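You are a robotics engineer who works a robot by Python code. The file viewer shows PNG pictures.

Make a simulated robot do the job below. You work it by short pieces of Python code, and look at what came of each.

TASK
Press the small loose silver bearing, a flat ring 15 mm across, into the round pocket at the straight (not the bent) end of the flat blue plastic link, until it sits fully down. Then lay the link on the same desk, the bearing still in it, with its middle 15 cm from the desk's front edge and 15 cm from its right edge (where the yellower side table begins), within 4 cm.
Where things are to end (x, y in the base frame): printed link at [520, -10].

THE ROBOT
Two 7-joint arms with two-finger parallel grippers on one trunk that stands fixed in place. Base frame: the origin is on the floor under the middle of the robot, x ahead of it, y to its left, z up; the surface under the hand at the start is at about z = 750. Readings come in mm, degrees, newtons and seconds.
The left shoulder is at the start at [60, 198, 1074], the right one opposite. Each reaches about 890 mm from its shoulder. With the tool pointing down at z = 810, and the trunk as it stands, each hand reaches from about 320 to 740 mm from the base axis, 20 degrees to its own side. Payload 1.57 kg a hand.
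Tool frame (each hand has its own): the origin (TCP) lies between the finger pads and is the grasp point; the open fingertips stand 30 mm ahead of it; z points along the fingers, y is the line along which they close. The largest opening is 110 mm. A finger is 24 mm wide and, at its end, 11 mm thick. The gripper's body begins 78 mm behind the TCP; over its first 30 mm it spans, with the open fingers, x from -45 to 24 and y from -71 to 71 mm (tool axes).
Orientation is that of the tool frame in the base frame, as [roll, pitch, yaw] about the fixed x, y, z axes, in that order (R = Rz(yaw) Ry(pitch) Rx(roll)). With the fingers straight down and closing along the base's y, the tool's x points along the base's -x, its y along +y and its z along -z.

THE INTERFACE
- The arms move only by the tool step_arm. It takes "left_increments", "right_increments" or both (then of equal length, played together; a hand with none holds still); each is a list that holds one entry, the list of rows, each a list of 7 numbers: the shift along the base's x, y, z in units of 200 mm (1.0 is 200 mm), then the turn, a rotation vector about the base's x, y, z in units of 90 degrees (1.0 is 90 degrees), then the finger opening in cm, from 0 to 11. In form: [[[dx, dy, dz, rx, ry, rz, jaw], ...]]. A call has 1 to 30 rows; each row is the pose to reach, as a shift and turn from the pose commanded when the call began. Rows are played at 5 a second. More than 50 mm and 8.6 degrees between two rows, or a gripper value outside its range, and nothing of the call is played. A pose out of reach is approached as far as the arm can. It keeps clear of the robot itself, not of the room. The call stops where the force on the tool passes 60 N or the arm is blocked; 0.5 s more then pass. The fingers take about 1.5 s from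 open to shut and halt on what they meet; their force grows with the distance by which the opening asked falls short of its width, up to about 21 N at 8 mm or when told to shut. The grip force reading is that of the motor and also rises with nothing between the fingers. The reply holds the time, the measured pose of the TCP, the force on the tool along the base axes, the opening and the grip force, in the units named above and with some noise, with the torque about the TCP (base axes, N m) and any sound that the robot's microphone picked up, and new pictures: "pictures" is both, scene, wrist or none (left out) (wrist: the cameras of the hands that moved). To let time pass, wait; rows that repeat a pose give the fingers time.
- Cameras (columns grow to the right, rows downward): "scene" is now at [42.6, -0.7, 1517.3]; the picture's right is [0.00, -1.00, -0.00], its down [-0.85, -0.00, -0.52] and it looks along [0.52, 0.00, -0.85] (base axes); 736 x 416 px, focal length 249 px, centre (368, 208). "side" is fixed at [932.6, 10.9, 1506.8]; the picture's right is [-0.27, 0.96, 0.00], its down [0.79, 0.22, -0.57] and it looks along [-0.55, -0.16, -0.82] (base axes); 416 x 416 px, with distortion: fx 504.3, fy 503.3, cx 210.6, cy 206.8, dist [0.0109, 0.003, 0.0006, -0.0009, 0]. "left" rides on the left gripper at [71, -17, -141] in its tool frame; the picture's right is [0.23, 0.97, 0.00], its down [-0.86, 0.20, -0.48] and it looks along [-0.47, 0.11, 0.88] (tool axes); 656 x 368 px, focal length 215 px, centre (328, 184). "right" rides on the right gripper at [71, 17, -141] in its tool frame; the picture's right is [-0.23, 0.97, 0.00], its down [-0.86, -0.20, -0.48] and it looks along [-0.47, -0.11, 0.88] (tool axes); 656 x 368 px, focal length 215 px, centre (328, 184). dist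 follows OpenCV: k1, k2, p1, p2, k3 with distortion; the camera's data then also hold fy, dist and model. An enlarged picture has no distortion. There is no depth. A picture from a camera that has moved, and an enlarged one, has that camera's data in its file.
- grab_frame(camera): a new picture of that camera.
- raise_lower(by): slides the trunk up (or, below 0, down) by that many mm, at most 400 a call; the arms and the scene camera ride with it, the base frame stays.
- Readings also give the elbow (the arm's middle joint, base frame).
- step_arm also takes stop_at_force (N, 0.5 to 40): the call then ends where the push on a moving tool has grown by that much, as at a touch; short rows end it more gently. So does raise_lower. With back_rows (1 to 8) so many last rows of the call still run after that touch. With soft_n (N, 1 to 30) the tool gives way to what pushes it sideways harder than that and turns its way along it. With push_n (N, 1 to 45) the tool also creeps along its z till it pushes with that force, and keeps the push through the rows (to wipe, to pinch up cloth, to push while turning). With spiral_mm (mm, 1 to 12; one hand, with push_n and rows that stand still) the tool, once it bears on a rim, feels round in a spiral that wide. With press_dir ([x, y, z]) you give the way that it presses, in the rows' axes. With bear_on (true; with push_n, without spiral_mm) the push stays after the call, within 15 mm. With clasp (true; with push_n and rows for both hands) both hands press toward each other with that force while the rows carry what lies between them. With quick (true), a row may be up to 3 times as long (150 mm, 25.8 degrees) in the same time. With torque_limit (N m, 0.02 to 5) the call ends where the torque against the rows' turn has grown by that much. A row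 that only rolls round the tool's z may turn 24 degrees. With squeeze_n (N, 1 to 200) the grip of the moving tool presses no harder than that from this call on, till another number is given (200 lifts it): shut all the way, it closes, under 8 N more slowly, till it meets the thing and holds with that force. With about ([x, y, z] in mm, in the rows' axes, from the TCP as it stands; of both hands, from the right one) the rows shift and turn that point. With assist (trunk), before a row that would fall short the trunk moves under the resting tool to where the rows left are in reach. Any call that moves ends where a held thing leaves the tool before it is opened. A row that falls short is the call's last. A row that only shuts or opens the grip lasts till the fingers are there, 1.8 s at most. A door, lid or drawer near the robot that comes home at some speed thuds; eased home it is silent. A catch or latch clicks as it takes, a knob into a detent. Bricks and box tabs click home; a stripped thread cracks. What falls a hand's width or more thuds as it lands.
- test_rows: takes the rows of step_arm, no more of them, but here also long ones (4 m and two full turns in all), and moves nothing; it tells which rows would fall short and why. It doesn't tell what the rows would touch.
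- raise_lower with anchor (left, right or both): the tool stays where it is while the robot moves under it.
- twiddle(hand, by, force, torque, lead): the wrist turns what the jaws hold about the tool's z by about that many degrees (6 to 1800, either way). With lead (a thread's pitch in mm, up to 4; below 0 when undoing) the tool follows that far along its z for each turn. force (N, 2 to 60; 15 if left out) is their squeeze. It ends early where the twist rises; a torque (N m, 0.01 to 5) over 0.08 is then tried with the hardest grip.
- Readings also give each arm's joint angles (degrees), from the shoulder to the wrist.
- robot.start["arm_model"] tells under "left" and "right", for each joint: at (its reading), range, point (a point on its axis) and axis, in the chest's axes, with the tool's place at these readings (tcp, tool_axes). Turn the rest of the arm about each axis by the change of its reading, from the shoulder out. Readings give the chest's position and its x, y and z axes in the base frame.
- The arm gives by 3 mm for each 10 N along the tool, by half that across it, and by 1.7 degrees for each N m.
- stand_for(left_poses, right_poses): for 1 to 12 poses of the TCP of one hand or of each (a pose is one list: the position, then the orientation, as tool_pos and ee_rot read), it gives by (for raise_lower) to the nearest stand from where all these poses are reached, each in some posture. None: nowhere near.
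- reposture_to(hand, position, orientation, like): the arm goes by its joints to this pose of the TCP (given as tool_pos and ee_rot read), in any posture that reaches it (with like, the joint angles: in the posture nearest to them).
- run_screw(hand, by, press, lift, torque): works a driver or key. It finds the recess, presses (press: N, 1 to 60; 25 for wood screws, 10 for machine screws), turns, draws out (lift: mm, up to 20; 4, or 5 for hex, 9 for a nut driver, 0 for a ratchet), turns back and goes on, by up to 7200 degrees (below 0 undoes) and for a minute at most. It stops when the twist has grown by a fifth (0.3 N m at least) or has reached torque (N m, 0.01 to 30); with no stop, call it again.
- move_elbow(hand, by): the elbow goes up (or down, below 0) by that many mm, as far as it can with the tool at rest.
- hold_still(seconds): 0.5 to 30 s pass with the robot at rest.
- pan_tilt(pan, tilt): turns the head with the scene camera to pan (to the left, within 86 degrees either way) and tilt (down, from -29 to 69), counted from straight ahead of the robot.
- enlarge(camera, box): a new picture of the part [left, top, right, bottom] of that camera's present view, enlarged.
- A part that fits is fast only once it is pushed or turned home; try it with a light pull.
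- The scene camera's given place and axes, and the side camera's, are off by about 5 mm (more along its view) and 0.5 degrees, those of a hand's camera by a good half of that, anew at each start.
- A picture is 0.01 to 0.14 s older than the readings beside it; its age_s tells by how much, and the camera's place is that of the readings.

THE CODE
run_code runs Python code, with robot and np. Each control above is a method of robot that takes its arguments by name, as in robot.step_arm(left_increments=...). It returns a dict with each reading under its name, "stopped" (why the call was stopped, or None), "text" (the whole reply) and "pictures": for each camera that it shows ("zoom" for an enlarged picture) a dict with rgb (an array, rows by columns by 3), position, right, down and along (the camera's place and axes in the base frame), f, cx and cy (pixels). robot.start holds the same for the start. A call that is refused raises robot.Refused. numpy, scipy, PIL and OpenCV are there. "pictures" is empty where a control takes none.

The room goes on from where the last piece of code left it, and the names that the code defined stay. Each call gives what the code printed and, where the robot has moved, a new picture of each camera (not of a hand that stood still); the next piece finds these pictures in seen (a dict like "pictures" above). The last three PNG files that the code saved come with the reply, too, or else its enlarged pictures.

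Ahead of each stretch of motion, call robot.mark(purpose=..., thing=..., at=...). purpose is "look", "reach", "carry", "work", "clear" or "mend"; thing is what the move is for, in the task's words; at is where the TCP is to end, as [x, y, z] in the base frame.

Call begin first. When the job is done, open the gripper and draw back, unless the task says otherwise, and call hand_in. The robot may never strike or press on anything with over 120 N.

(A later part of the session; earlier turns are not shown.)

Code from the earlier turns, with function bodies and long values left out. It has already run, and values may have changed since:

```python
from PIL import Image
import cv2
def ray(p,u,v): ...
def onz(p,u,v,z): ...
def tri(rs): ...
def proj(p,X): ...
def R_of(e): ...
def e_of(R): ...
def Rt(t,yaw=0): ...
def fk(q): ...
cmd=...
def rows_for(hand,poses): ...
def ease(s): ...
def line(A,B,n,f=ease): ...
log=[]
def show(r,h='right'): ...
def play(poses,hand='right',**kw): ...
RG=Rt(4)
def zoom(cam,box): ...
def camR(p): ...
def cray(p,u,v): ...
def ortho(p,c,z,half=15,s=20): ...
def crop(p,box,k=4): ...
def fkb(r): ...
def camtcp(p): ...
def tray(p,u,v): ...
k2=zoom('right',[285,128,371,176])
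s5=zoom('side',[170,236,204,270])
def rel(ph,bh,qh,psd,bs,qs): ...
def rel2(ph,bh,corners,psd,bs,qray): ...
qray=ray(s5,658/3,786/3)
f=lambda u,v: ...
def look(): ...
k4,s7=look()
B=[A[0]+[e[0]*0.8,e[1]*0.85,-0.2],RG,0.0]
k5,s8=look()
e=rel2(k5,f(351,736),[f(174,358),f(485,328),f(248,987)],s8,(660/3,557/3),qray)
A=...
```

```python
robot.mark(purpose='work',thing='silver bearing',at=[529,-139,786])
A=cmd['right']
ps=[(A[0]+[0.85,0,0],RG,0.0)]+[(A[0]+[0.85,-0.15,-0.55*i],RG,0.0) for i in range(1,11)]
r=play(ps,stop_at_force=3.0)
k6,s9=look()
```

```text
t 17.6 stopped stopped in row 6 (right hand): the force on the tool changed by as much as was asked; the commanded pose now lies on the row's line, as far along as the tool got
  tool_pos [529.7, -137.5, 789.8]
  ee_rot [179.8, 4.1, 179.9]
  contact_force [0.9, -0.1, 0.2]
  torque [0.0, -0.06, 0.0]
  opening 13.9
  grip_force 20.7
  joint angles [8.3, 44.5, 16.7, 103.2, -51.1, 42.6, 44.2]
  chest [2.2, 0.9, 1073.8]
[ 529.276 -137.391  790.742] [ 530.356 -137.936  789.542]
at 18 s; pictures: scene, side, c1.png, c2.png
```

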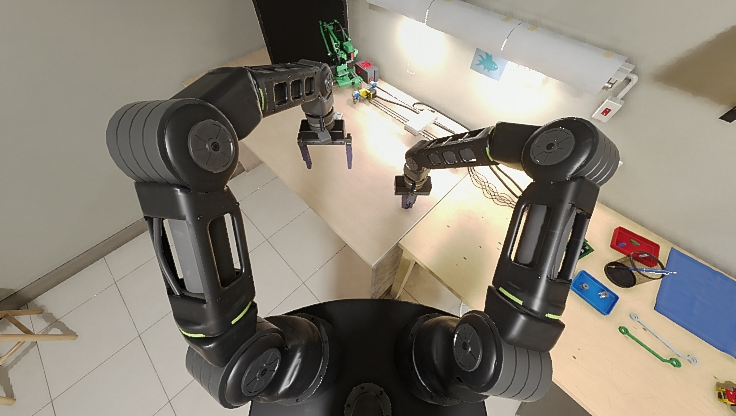

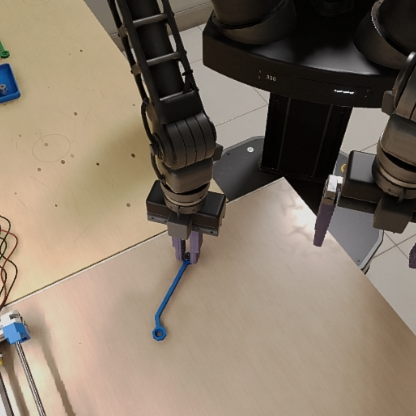

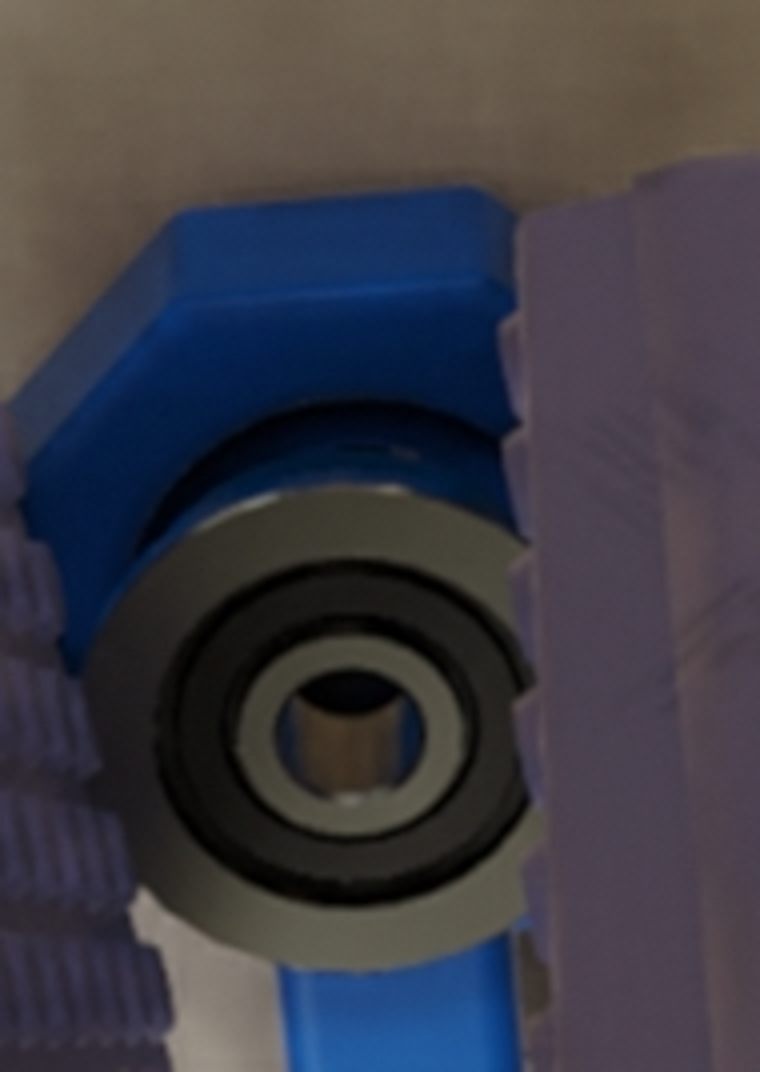

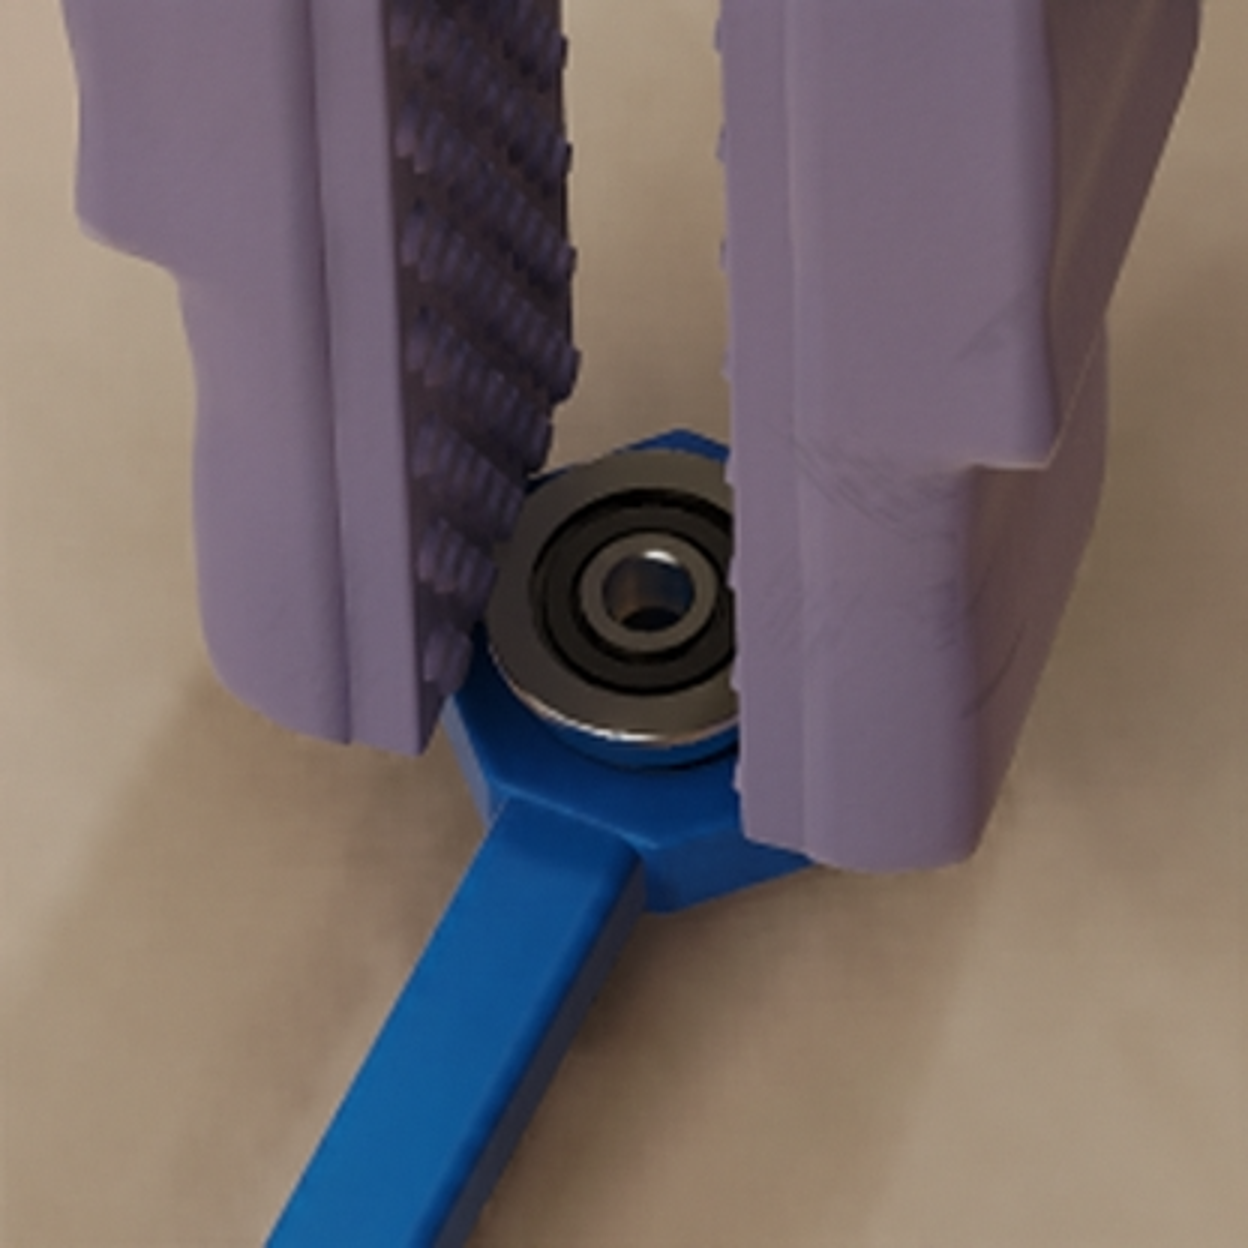

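```python
print(proj(s9,qray[0]+qray[1]*800)*3)
e=rel2(k6,f(351,736),[f(175,305),f(486,277)],s9,(648/3,592/3),ray(s9,670/3,640/3))
print(log[-1]['text'])
```

```text
[657.088 637.617]
B [ 531.111 -138.723  764.635] Q [ 530.402 -138.07   759.228] [0.101 0.129 0.014 0.014] Q-B [-0.709  0.653 -5.407]
t: 17.6
left_tool_pos: [557.5, 116.4, 969.7]
left_ee_rot: [-180.0, -0.1, -180.0]
left_contact_force: [-0.3, -0.6, 0.1]
left_torque: [-0.01, 0.0, -0.01]
left_opening: 110.1
left_grip_force: 0.0
left_joint angles: [-24.6, 34.5, -14.6, 85.4, -12.5, 65.8, 17.8]
left_elbow: [246.4, 208.3, 1319.7]
right_tool_pos: [529.7, -137.5, 789.8]
right_ee_rot: [179.8, 4.1, 179.9]
right_contact_force: [0.9, -0.1, 0.2]
right_torque: [0.0, -0.06, 0.0]
right_opening: 13.9
right_grip_force: 20.7
right_joint angles: [8.3, 44.5, 16.7, 103.2, -51.1, 42.6, 44.2]
right_elbow: [298.8, -287.6, 1249.8]
right joints allow a turn about the tool's z of: [210.0, -220.0]
trunk travel left (down, up): [-522.0, 68.0]
chest position: [2.2, 0.9, 1073.8]
chest axes: [[1.0, 0.0, -0.0022], [0.0, 1.0, 0.0002], [0.0022, -0.0002, 1.0]]
head pan, tilt: [0.0, 58.4]
stopped in row 6 (right hand): the force on the tool changed by as much as was asked; the commanded pose now lies on the row's line, as far along as the tool got
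at 18 s; pictures: none, as the robot has not moved
```

```python
A=cmd['right']
ps=[(A[0]+[-0.35,0.2,-0.65*i],RG,0.0) for i in range(1,5)]
r=play(ps)
k7,s10=look()
```

```text
t 18.5 stopped None
  tool_pos [529.3, -139.0, 788.7]
  ee_rot [-179.9, 4.3, 179.9]
  contact_force [0.9, 0.1, 6.1]
  torque [-0.01, -0.03, -0.02]
  opening 13.9
  grip_force 21.0
  joint angles [8.3, 44.4, 16.5, 103.6, -51.4, 42.2, 44.5]
  chest [2.7, -0.0, 1073.4]
[ 528.691 -139.194  789.275] [ 528.655 -139.504  789.296]
at 19 s; pictures: scene, side, c1.png, c2.png
```

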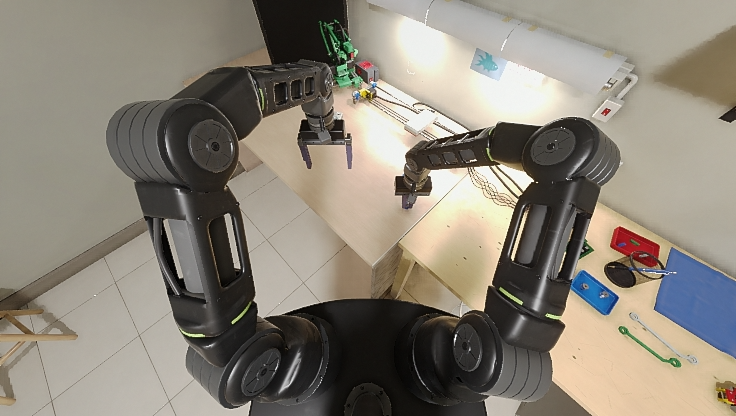

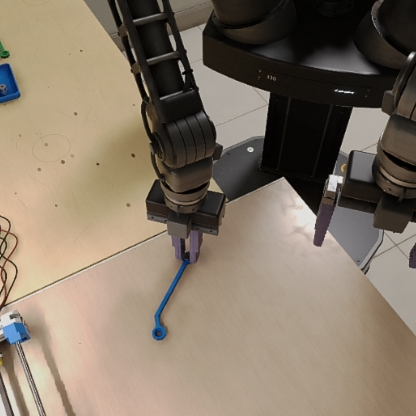

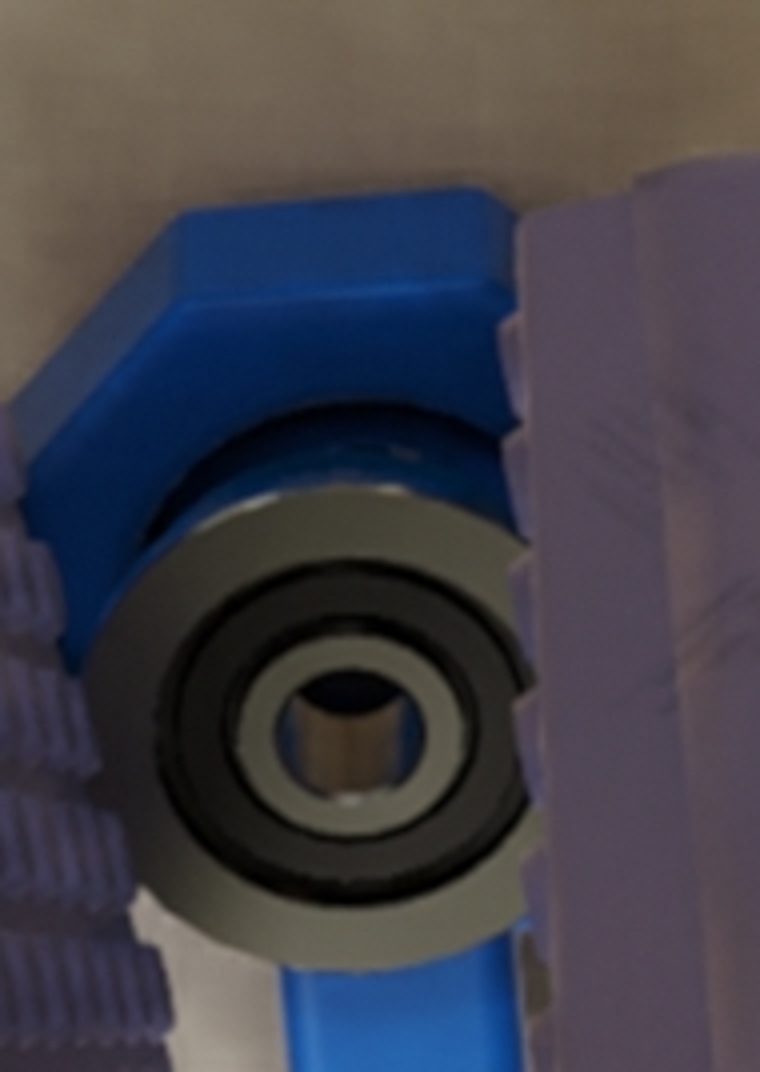

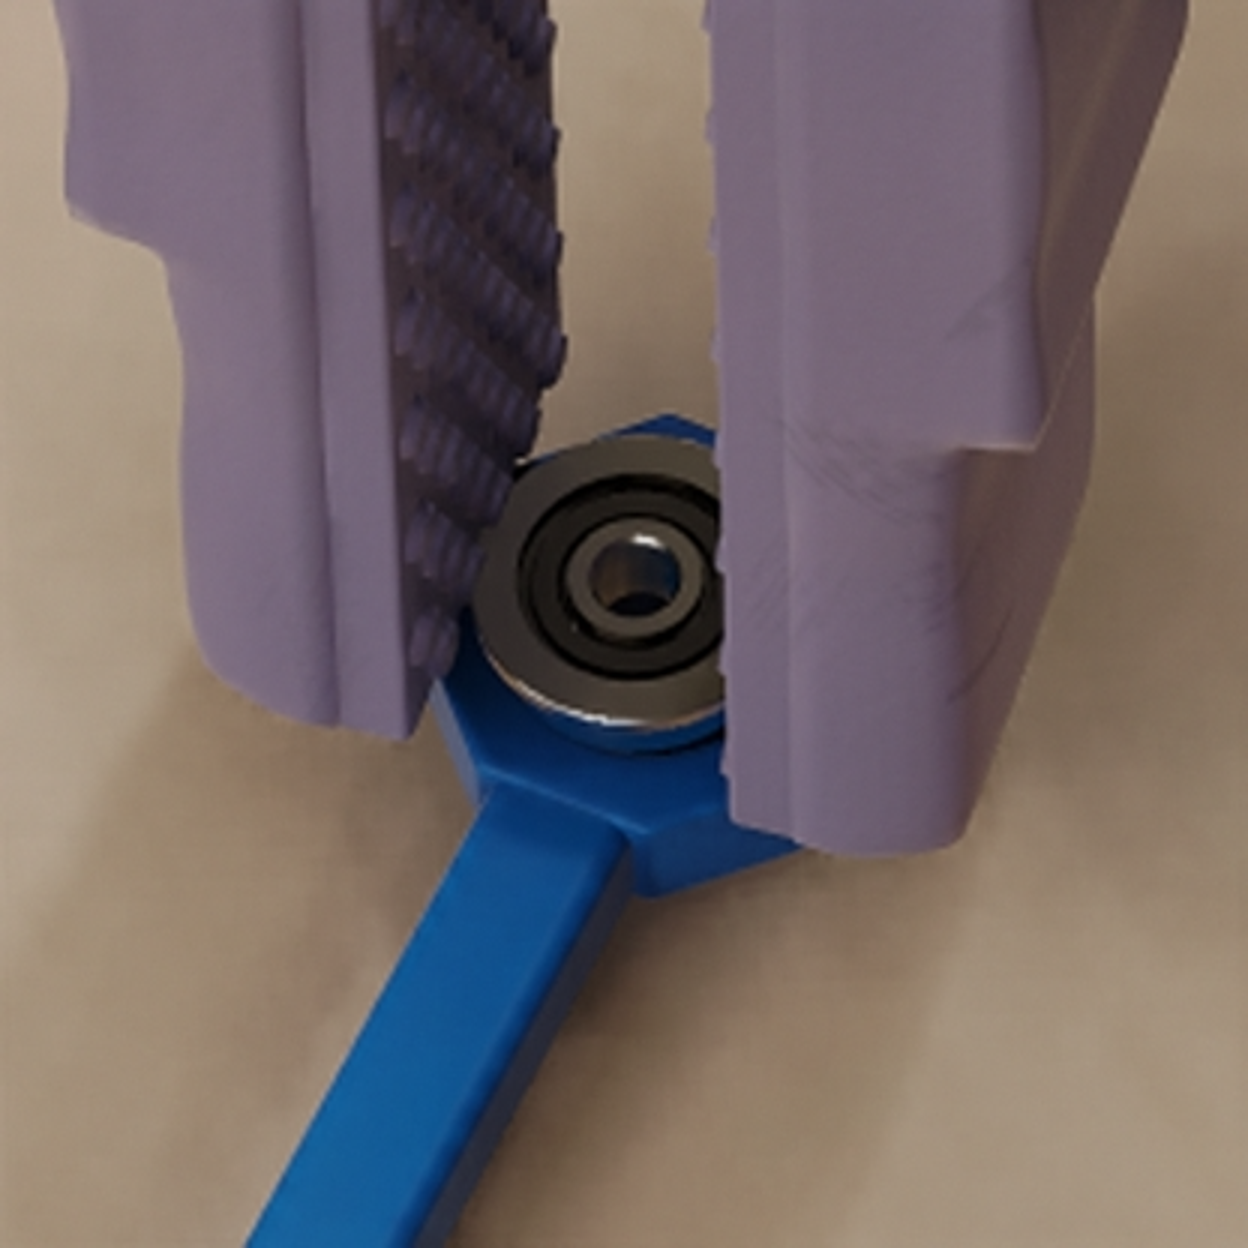

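```python
A=cmd['right']
ps=[(A[0]+[0,0,2.0],RG,0.0),(A[0]+[0,0,3.2],RG,0.0),(A[0]+[-0.6,0.0,3.3],RG,0.0),(A[0]+[-1.0,0.1,3.3],RG,0.0)]
r=play(ps)
def look():
    k=zoom('right',[285,128,371,176]);s=zoom('side',[170,240,204,274])
    g=lambda im:im.point(lambda v:255*(v/255)**0.6)
    g(crop(k,(225,100,415,368),4)).save('c1.png');g(crop(s,(0,0,416,416),3)).save('c2.png')
    print(fkb(log[-1]),camtcp(k));return k,s
k8,s11=look()
```

```text
t 19.5 stopped None
  tool_pos [527.9, -139.1, 790.2]
  ee_rot [179.9, 4.1, 179.9]
  contact_force [0.5, -0.1, 0.4]
  torque [0.01, -0.06, 0.0]
  opening 13.9
  grip_force 21.1
  joint angles [8.3, 44.1, 16.7, 103.8, -51.1, 42.5, 44.4]
  chest [2.9, -0.1, 1073.2]
[ 527.354 -138.547  791.005] [ 527.765 -140.261  790.88 ]
at 20 s; pictures: scene, side, c1.png, c2.png
```

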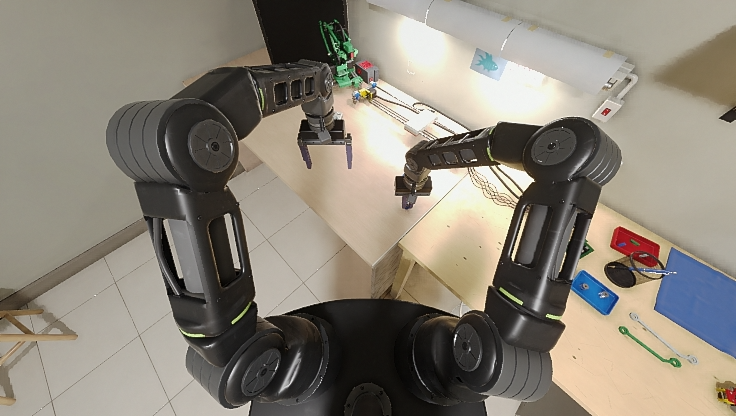

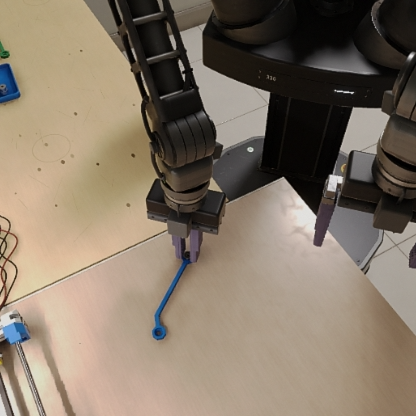

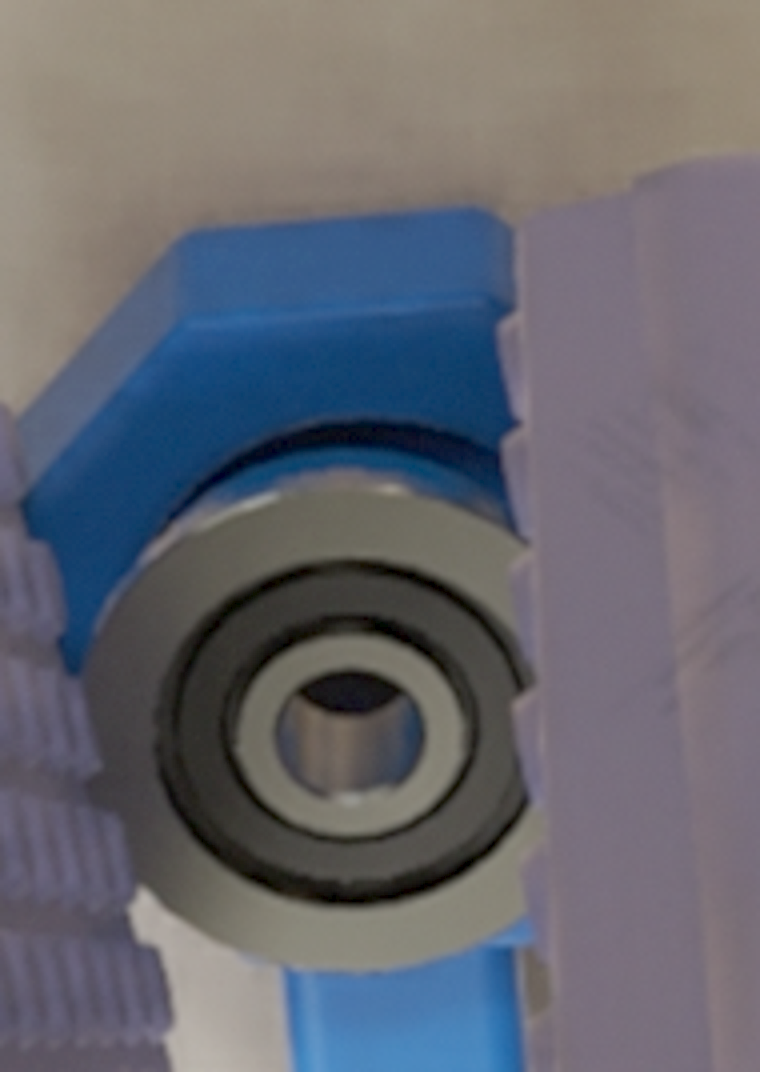

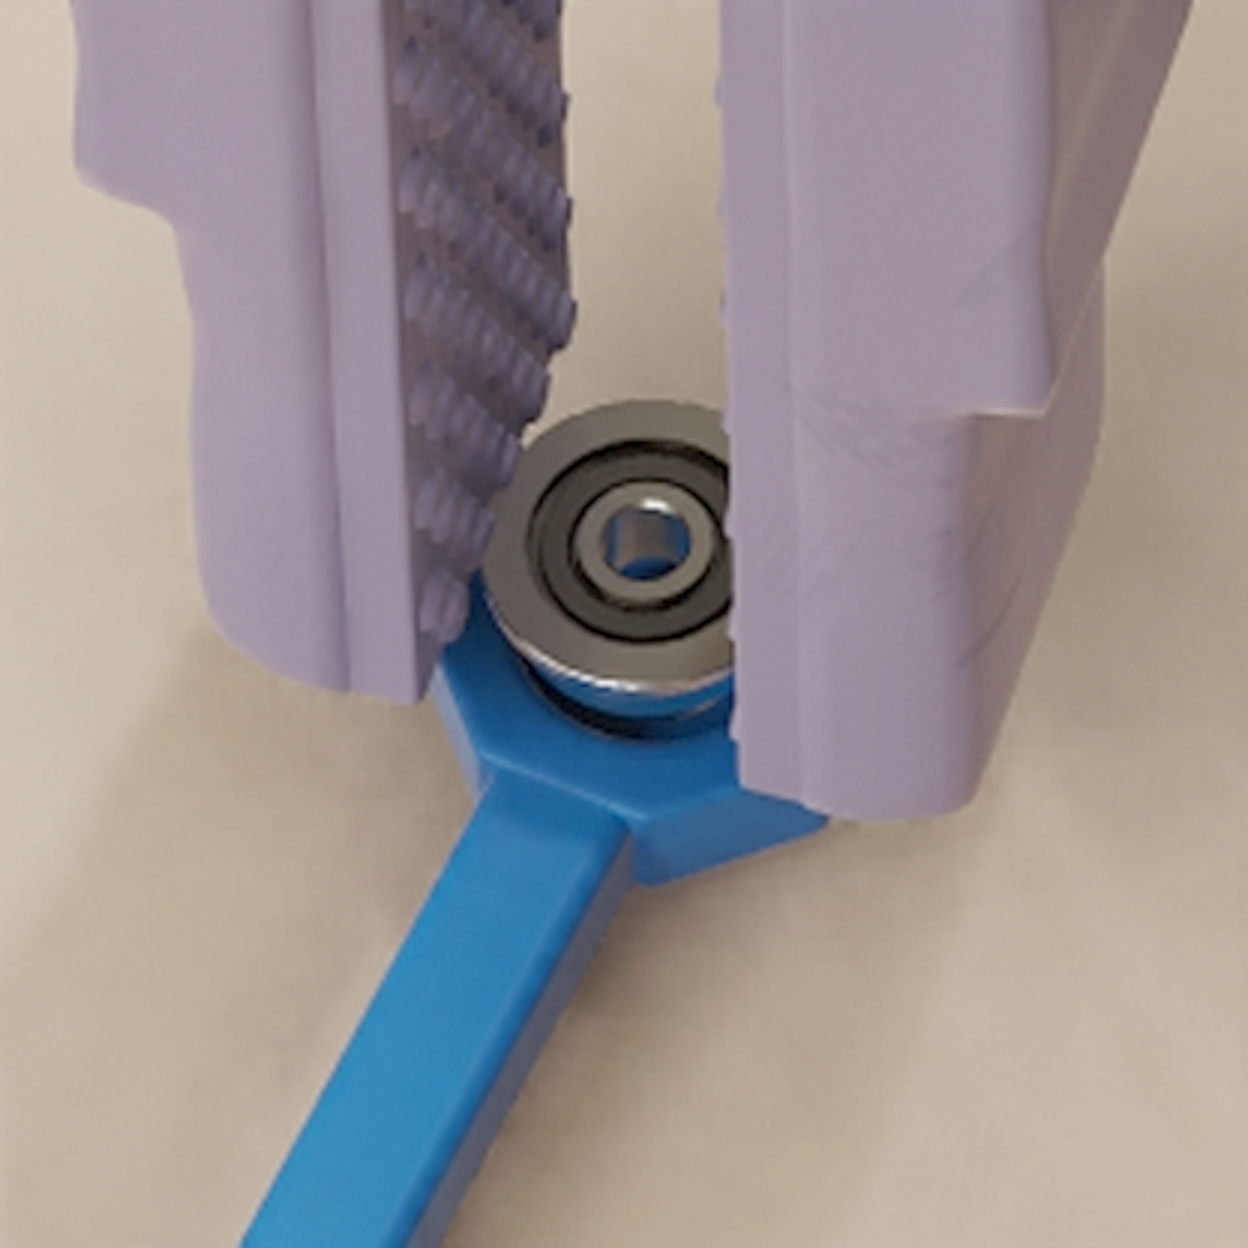

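```python
e=rel2(k8,f(351,736),[f(183,325),f(494,296)],s11,(646/3,542/3),ray(s11,658/3,613/3))
e7=rel2(k7,f(351,736),[f(179,305),f(490,277)],s10,(635/3,577/3),ray(s10,657/3,624/3))
```

```text
B [ 528.558 -141.059  765.977] Q [ 528.773 -140.506  759.907] [0.016 0.278 0.136 0.136] Q-B [ 0.215  0.553 -6.07 ]
B [ 529.505 -140.354  764.388] Q [ 528.792 -139.645  759.072] [0.045 0.181 0.069 0.069] Q-B [-0.713  0.709 -5.316]
at 20 s; pictures: none, as the robot has not moved
```

```python
A=cmd['right']
ps=[(A[0]+[0.05,0.65,0],RG,0.0)]+[(A[0]+[0.05,0.65,-0.55*i],RG,0.0) for i in range(1,4)]
r=play(ps)
k9,s12=look()
```

```text
t 20.4 stopped None
  tool_pos [529.3, -139.0, 789.0]
  ee_rot [179.9, 4.1, 179.9]
  contact_force [-0.5, -0.3, 1.0]
  torque [-0.03, -0.01, -0.02]
  opening 13.9
  grip_force 21.1
  joint angles [8.1, 44.4, 16.6, 103.6, -51.2, 42.4, 44.5]
  chest [2.8, -0.1, 1073.3]
[ 527.977 -137.056  789.887] [ 528.008 -138.592  789.311]
at 20 s; pictures: scene, side, c1.png, c2.png
```

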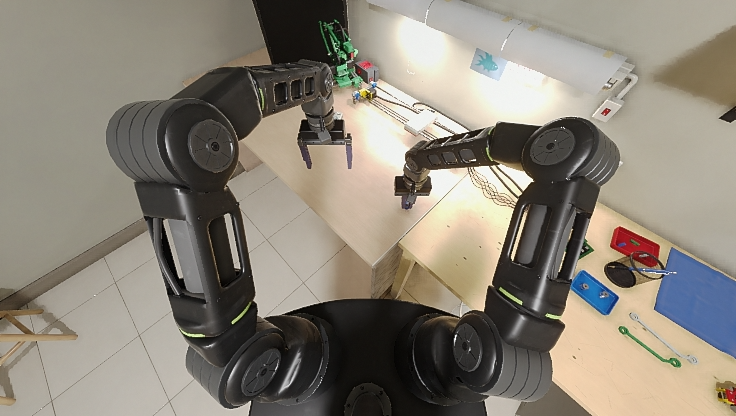

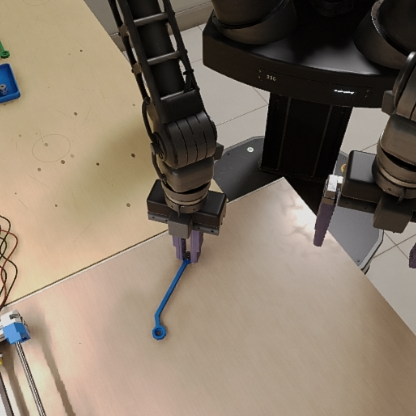

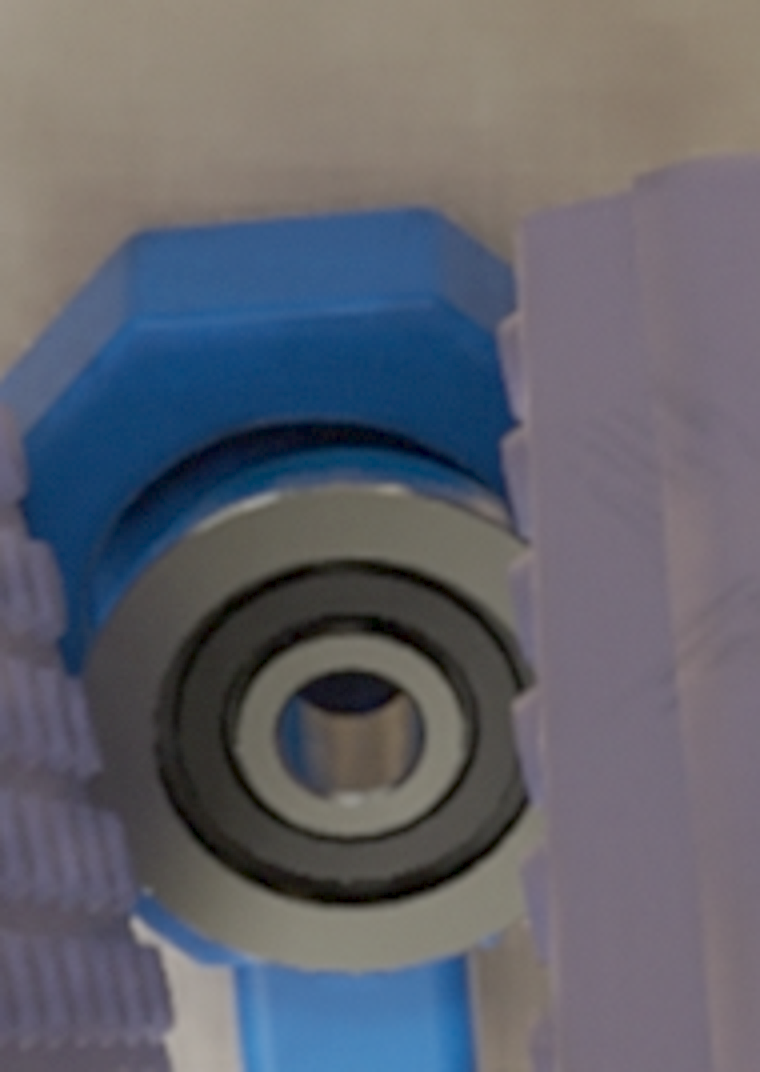

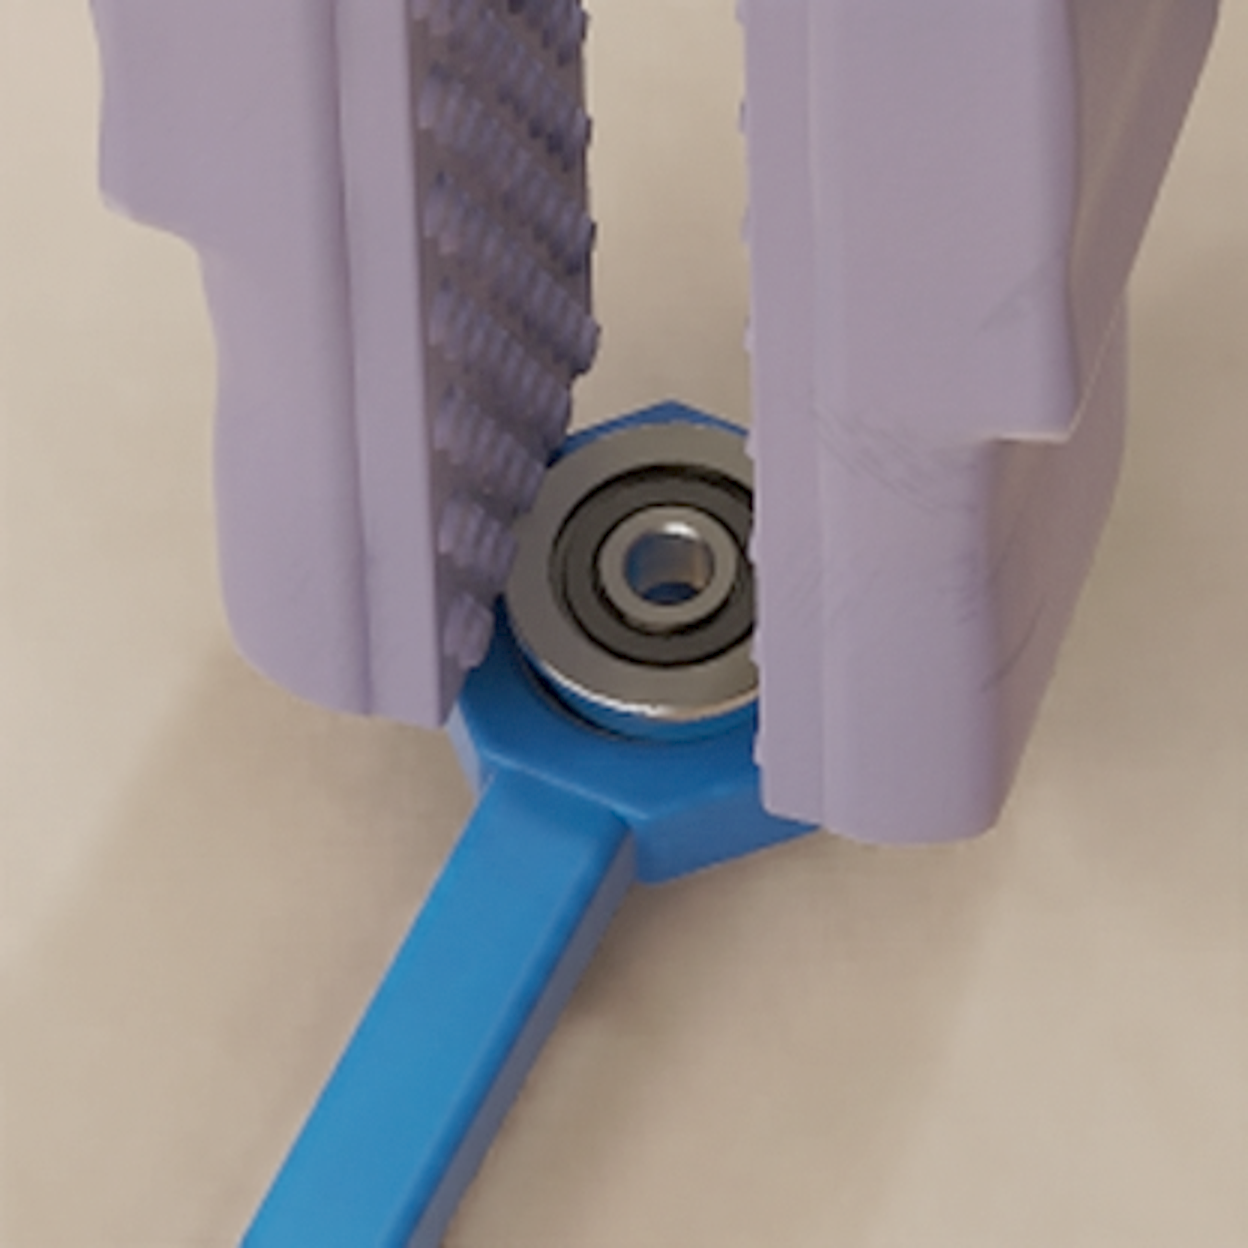

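```python
e=rel2(k9,f(351,736),[f(131,323),f(441,296)],s12,(668/3,566/3),ray(s12,658/3,613/3))
A=cmd['right'];dx,dy=e[0]-0.05,e[1]
ps=[(A[0]+[0,0,1.0],RG,0.0),(A[0]+[dx/2,dy/2,1.2],RG,0.0),(A[0]+[dx,dy,0.9],RG,0.0),(A[0]+[dx,dy,0.3],RG,0.0),(A[0]+[dx,dy,-0.3],RG,0.0),(A[0]+[dx,dy,-0.8],RG,0.0)]
r=play(ps)
k10,s13=look()
```

```text
B [ 528.752 -139.388  764.401] Q [ 528.337 -140.132  758.895] [0.032 0.184 0.076 0.076] Q-B [-0.415 -0.745 -5.506]
t 21.8 stopped None
  tool_pos [527.7, -137.2, 789.0]
  ee_rot [-180.0, 4.2, 180.0]
  contact_force [-1.9, 0.1, 5.5]
  torque [-0.04, -0.02, -0.03]
  opening 13.9
  grip_force 21.4
  joint angles [8.1, 44.4, 16.5, 103.5, -51.2, 42.4, 44.5]
  chest [2.6, -0.1, 1073.3]
[ 528.566 -138.125  790.052] [ 528.272 -139.2    789.274]
at 22 s; pictures: scene, side, c1.png, c2.png
```

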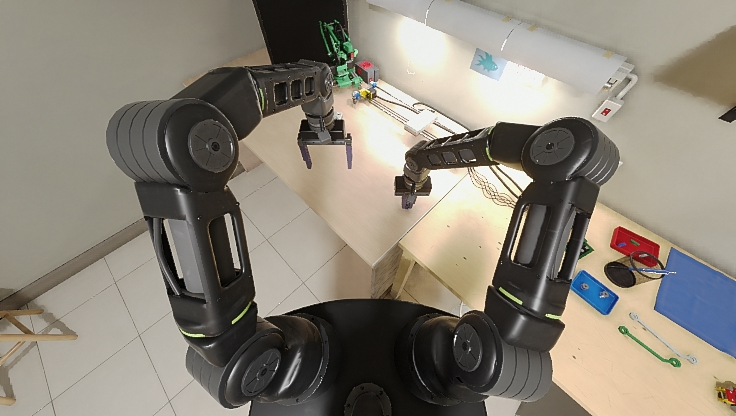

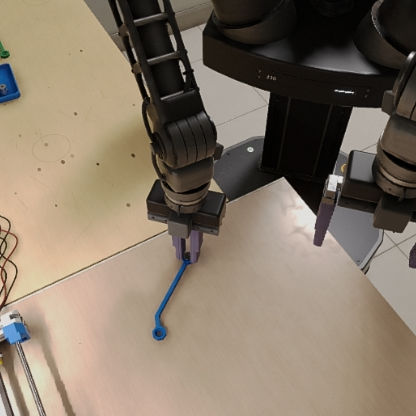

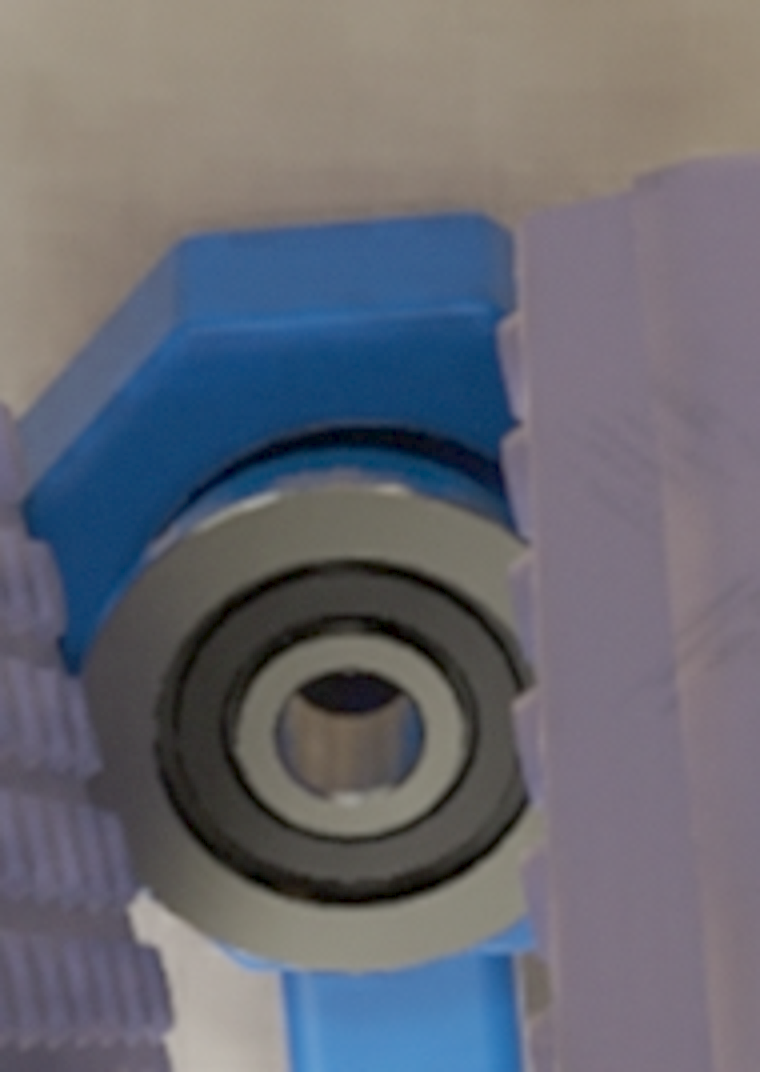

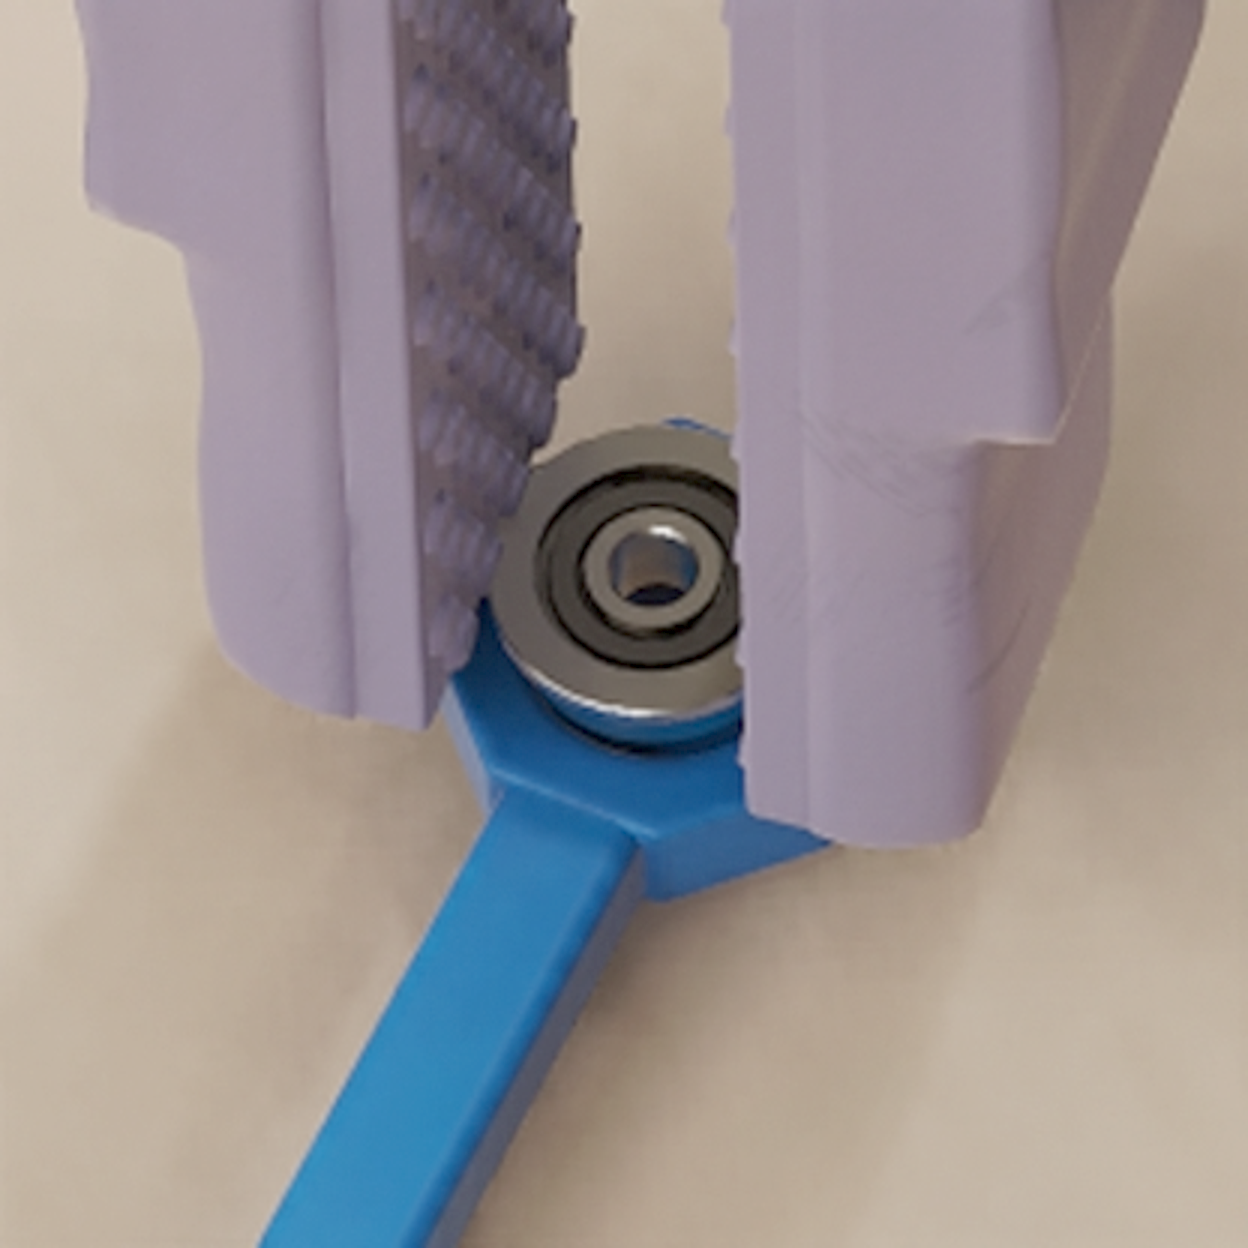

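```python
e=rel2(k10,f(351,736),[f(180,328),f(492,300)],s13,(654/3,567/3),ray(s13,669/3,630/3))
def Bpos(ph,psd,bs):
    bh=f(351,736);d=tray(ph,*bh);o,dd=ray(ph,*bh);Bp=o+dd*np.linalg.norm(d/d[2]*165.9)
    o2,d2=ray(psd,*bs);return Bp,(Bp-o2)-d2*((Bp-o2)@d2)
Bp,off=Bpos(k10,s13,(654/3,567/3))
for w in (23,24):
    o,d=ray(k10,217,155+30.5);o2,d2=ray(s13,425/3,728/3)
    C,res=tri([(o-RG[:,0]*w/2,d),(o2+off+RG[:,0]*w/2,d2)]);print(w,'tip centre - bearing top',C-Bp,res)
Q2=np.array([530.442,-138.391,757.603])
def rings(p,c,z,rs,half=12,s=35):
    im=ortho(p,c,z,half,s);im=(255*(im/255.)**0.6).astype(np.uint8).copy()
    for rr in rs:
        for a in np.arange(0,360,15):
            cv2.circle(im,(int(half*s+rr*s*np.cos(np.radians(a))),int(half*s+rr*s*np.sin(np.radians(a)))),1,(255,255,0),-1)
    return im
Image.fromarray(np.hstack([rings(k2,Q2,Q2[2],[6.5,7.0,7.5]),rings(k2,Q2,Q2[2]-4,[4,6.5])])).save('c1.png')
c5=onz(s5,658/3,786/3,756)
Image.fromarray(np.hstack([rings(s5,c5,756,[6.5,7.0,7.5]),rings(s5,c5,752,[4,6.5])])).save('c2.png')
Image.fromarray(np.hstack([rings(k10,Bp,Bp[2],[7.5]),rings(k10,Bp,Bp[2]-5,[6.5])])).save('c3.png')
```

```text
B [ 529.028 -140.03   764.367] Q [ 529.083 -139.452  758.81 ] [0.098 0.186 0.044 0.044] Q-B [ 0.055  0.577 -5.557]
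23 tip centre - bearing top [-1.149 -7.728 -1.988] [np.float64(0.14968478062466345), np.float64(0.1496847806246723)]
24 tip centre - bearing top [-1.087 -7.532 -0.934] [np.float64(0.11466201727790161), np.float64(0.11466201727786923)]
at 22 s; pictures: c1.png, c2.png, c3.png
```

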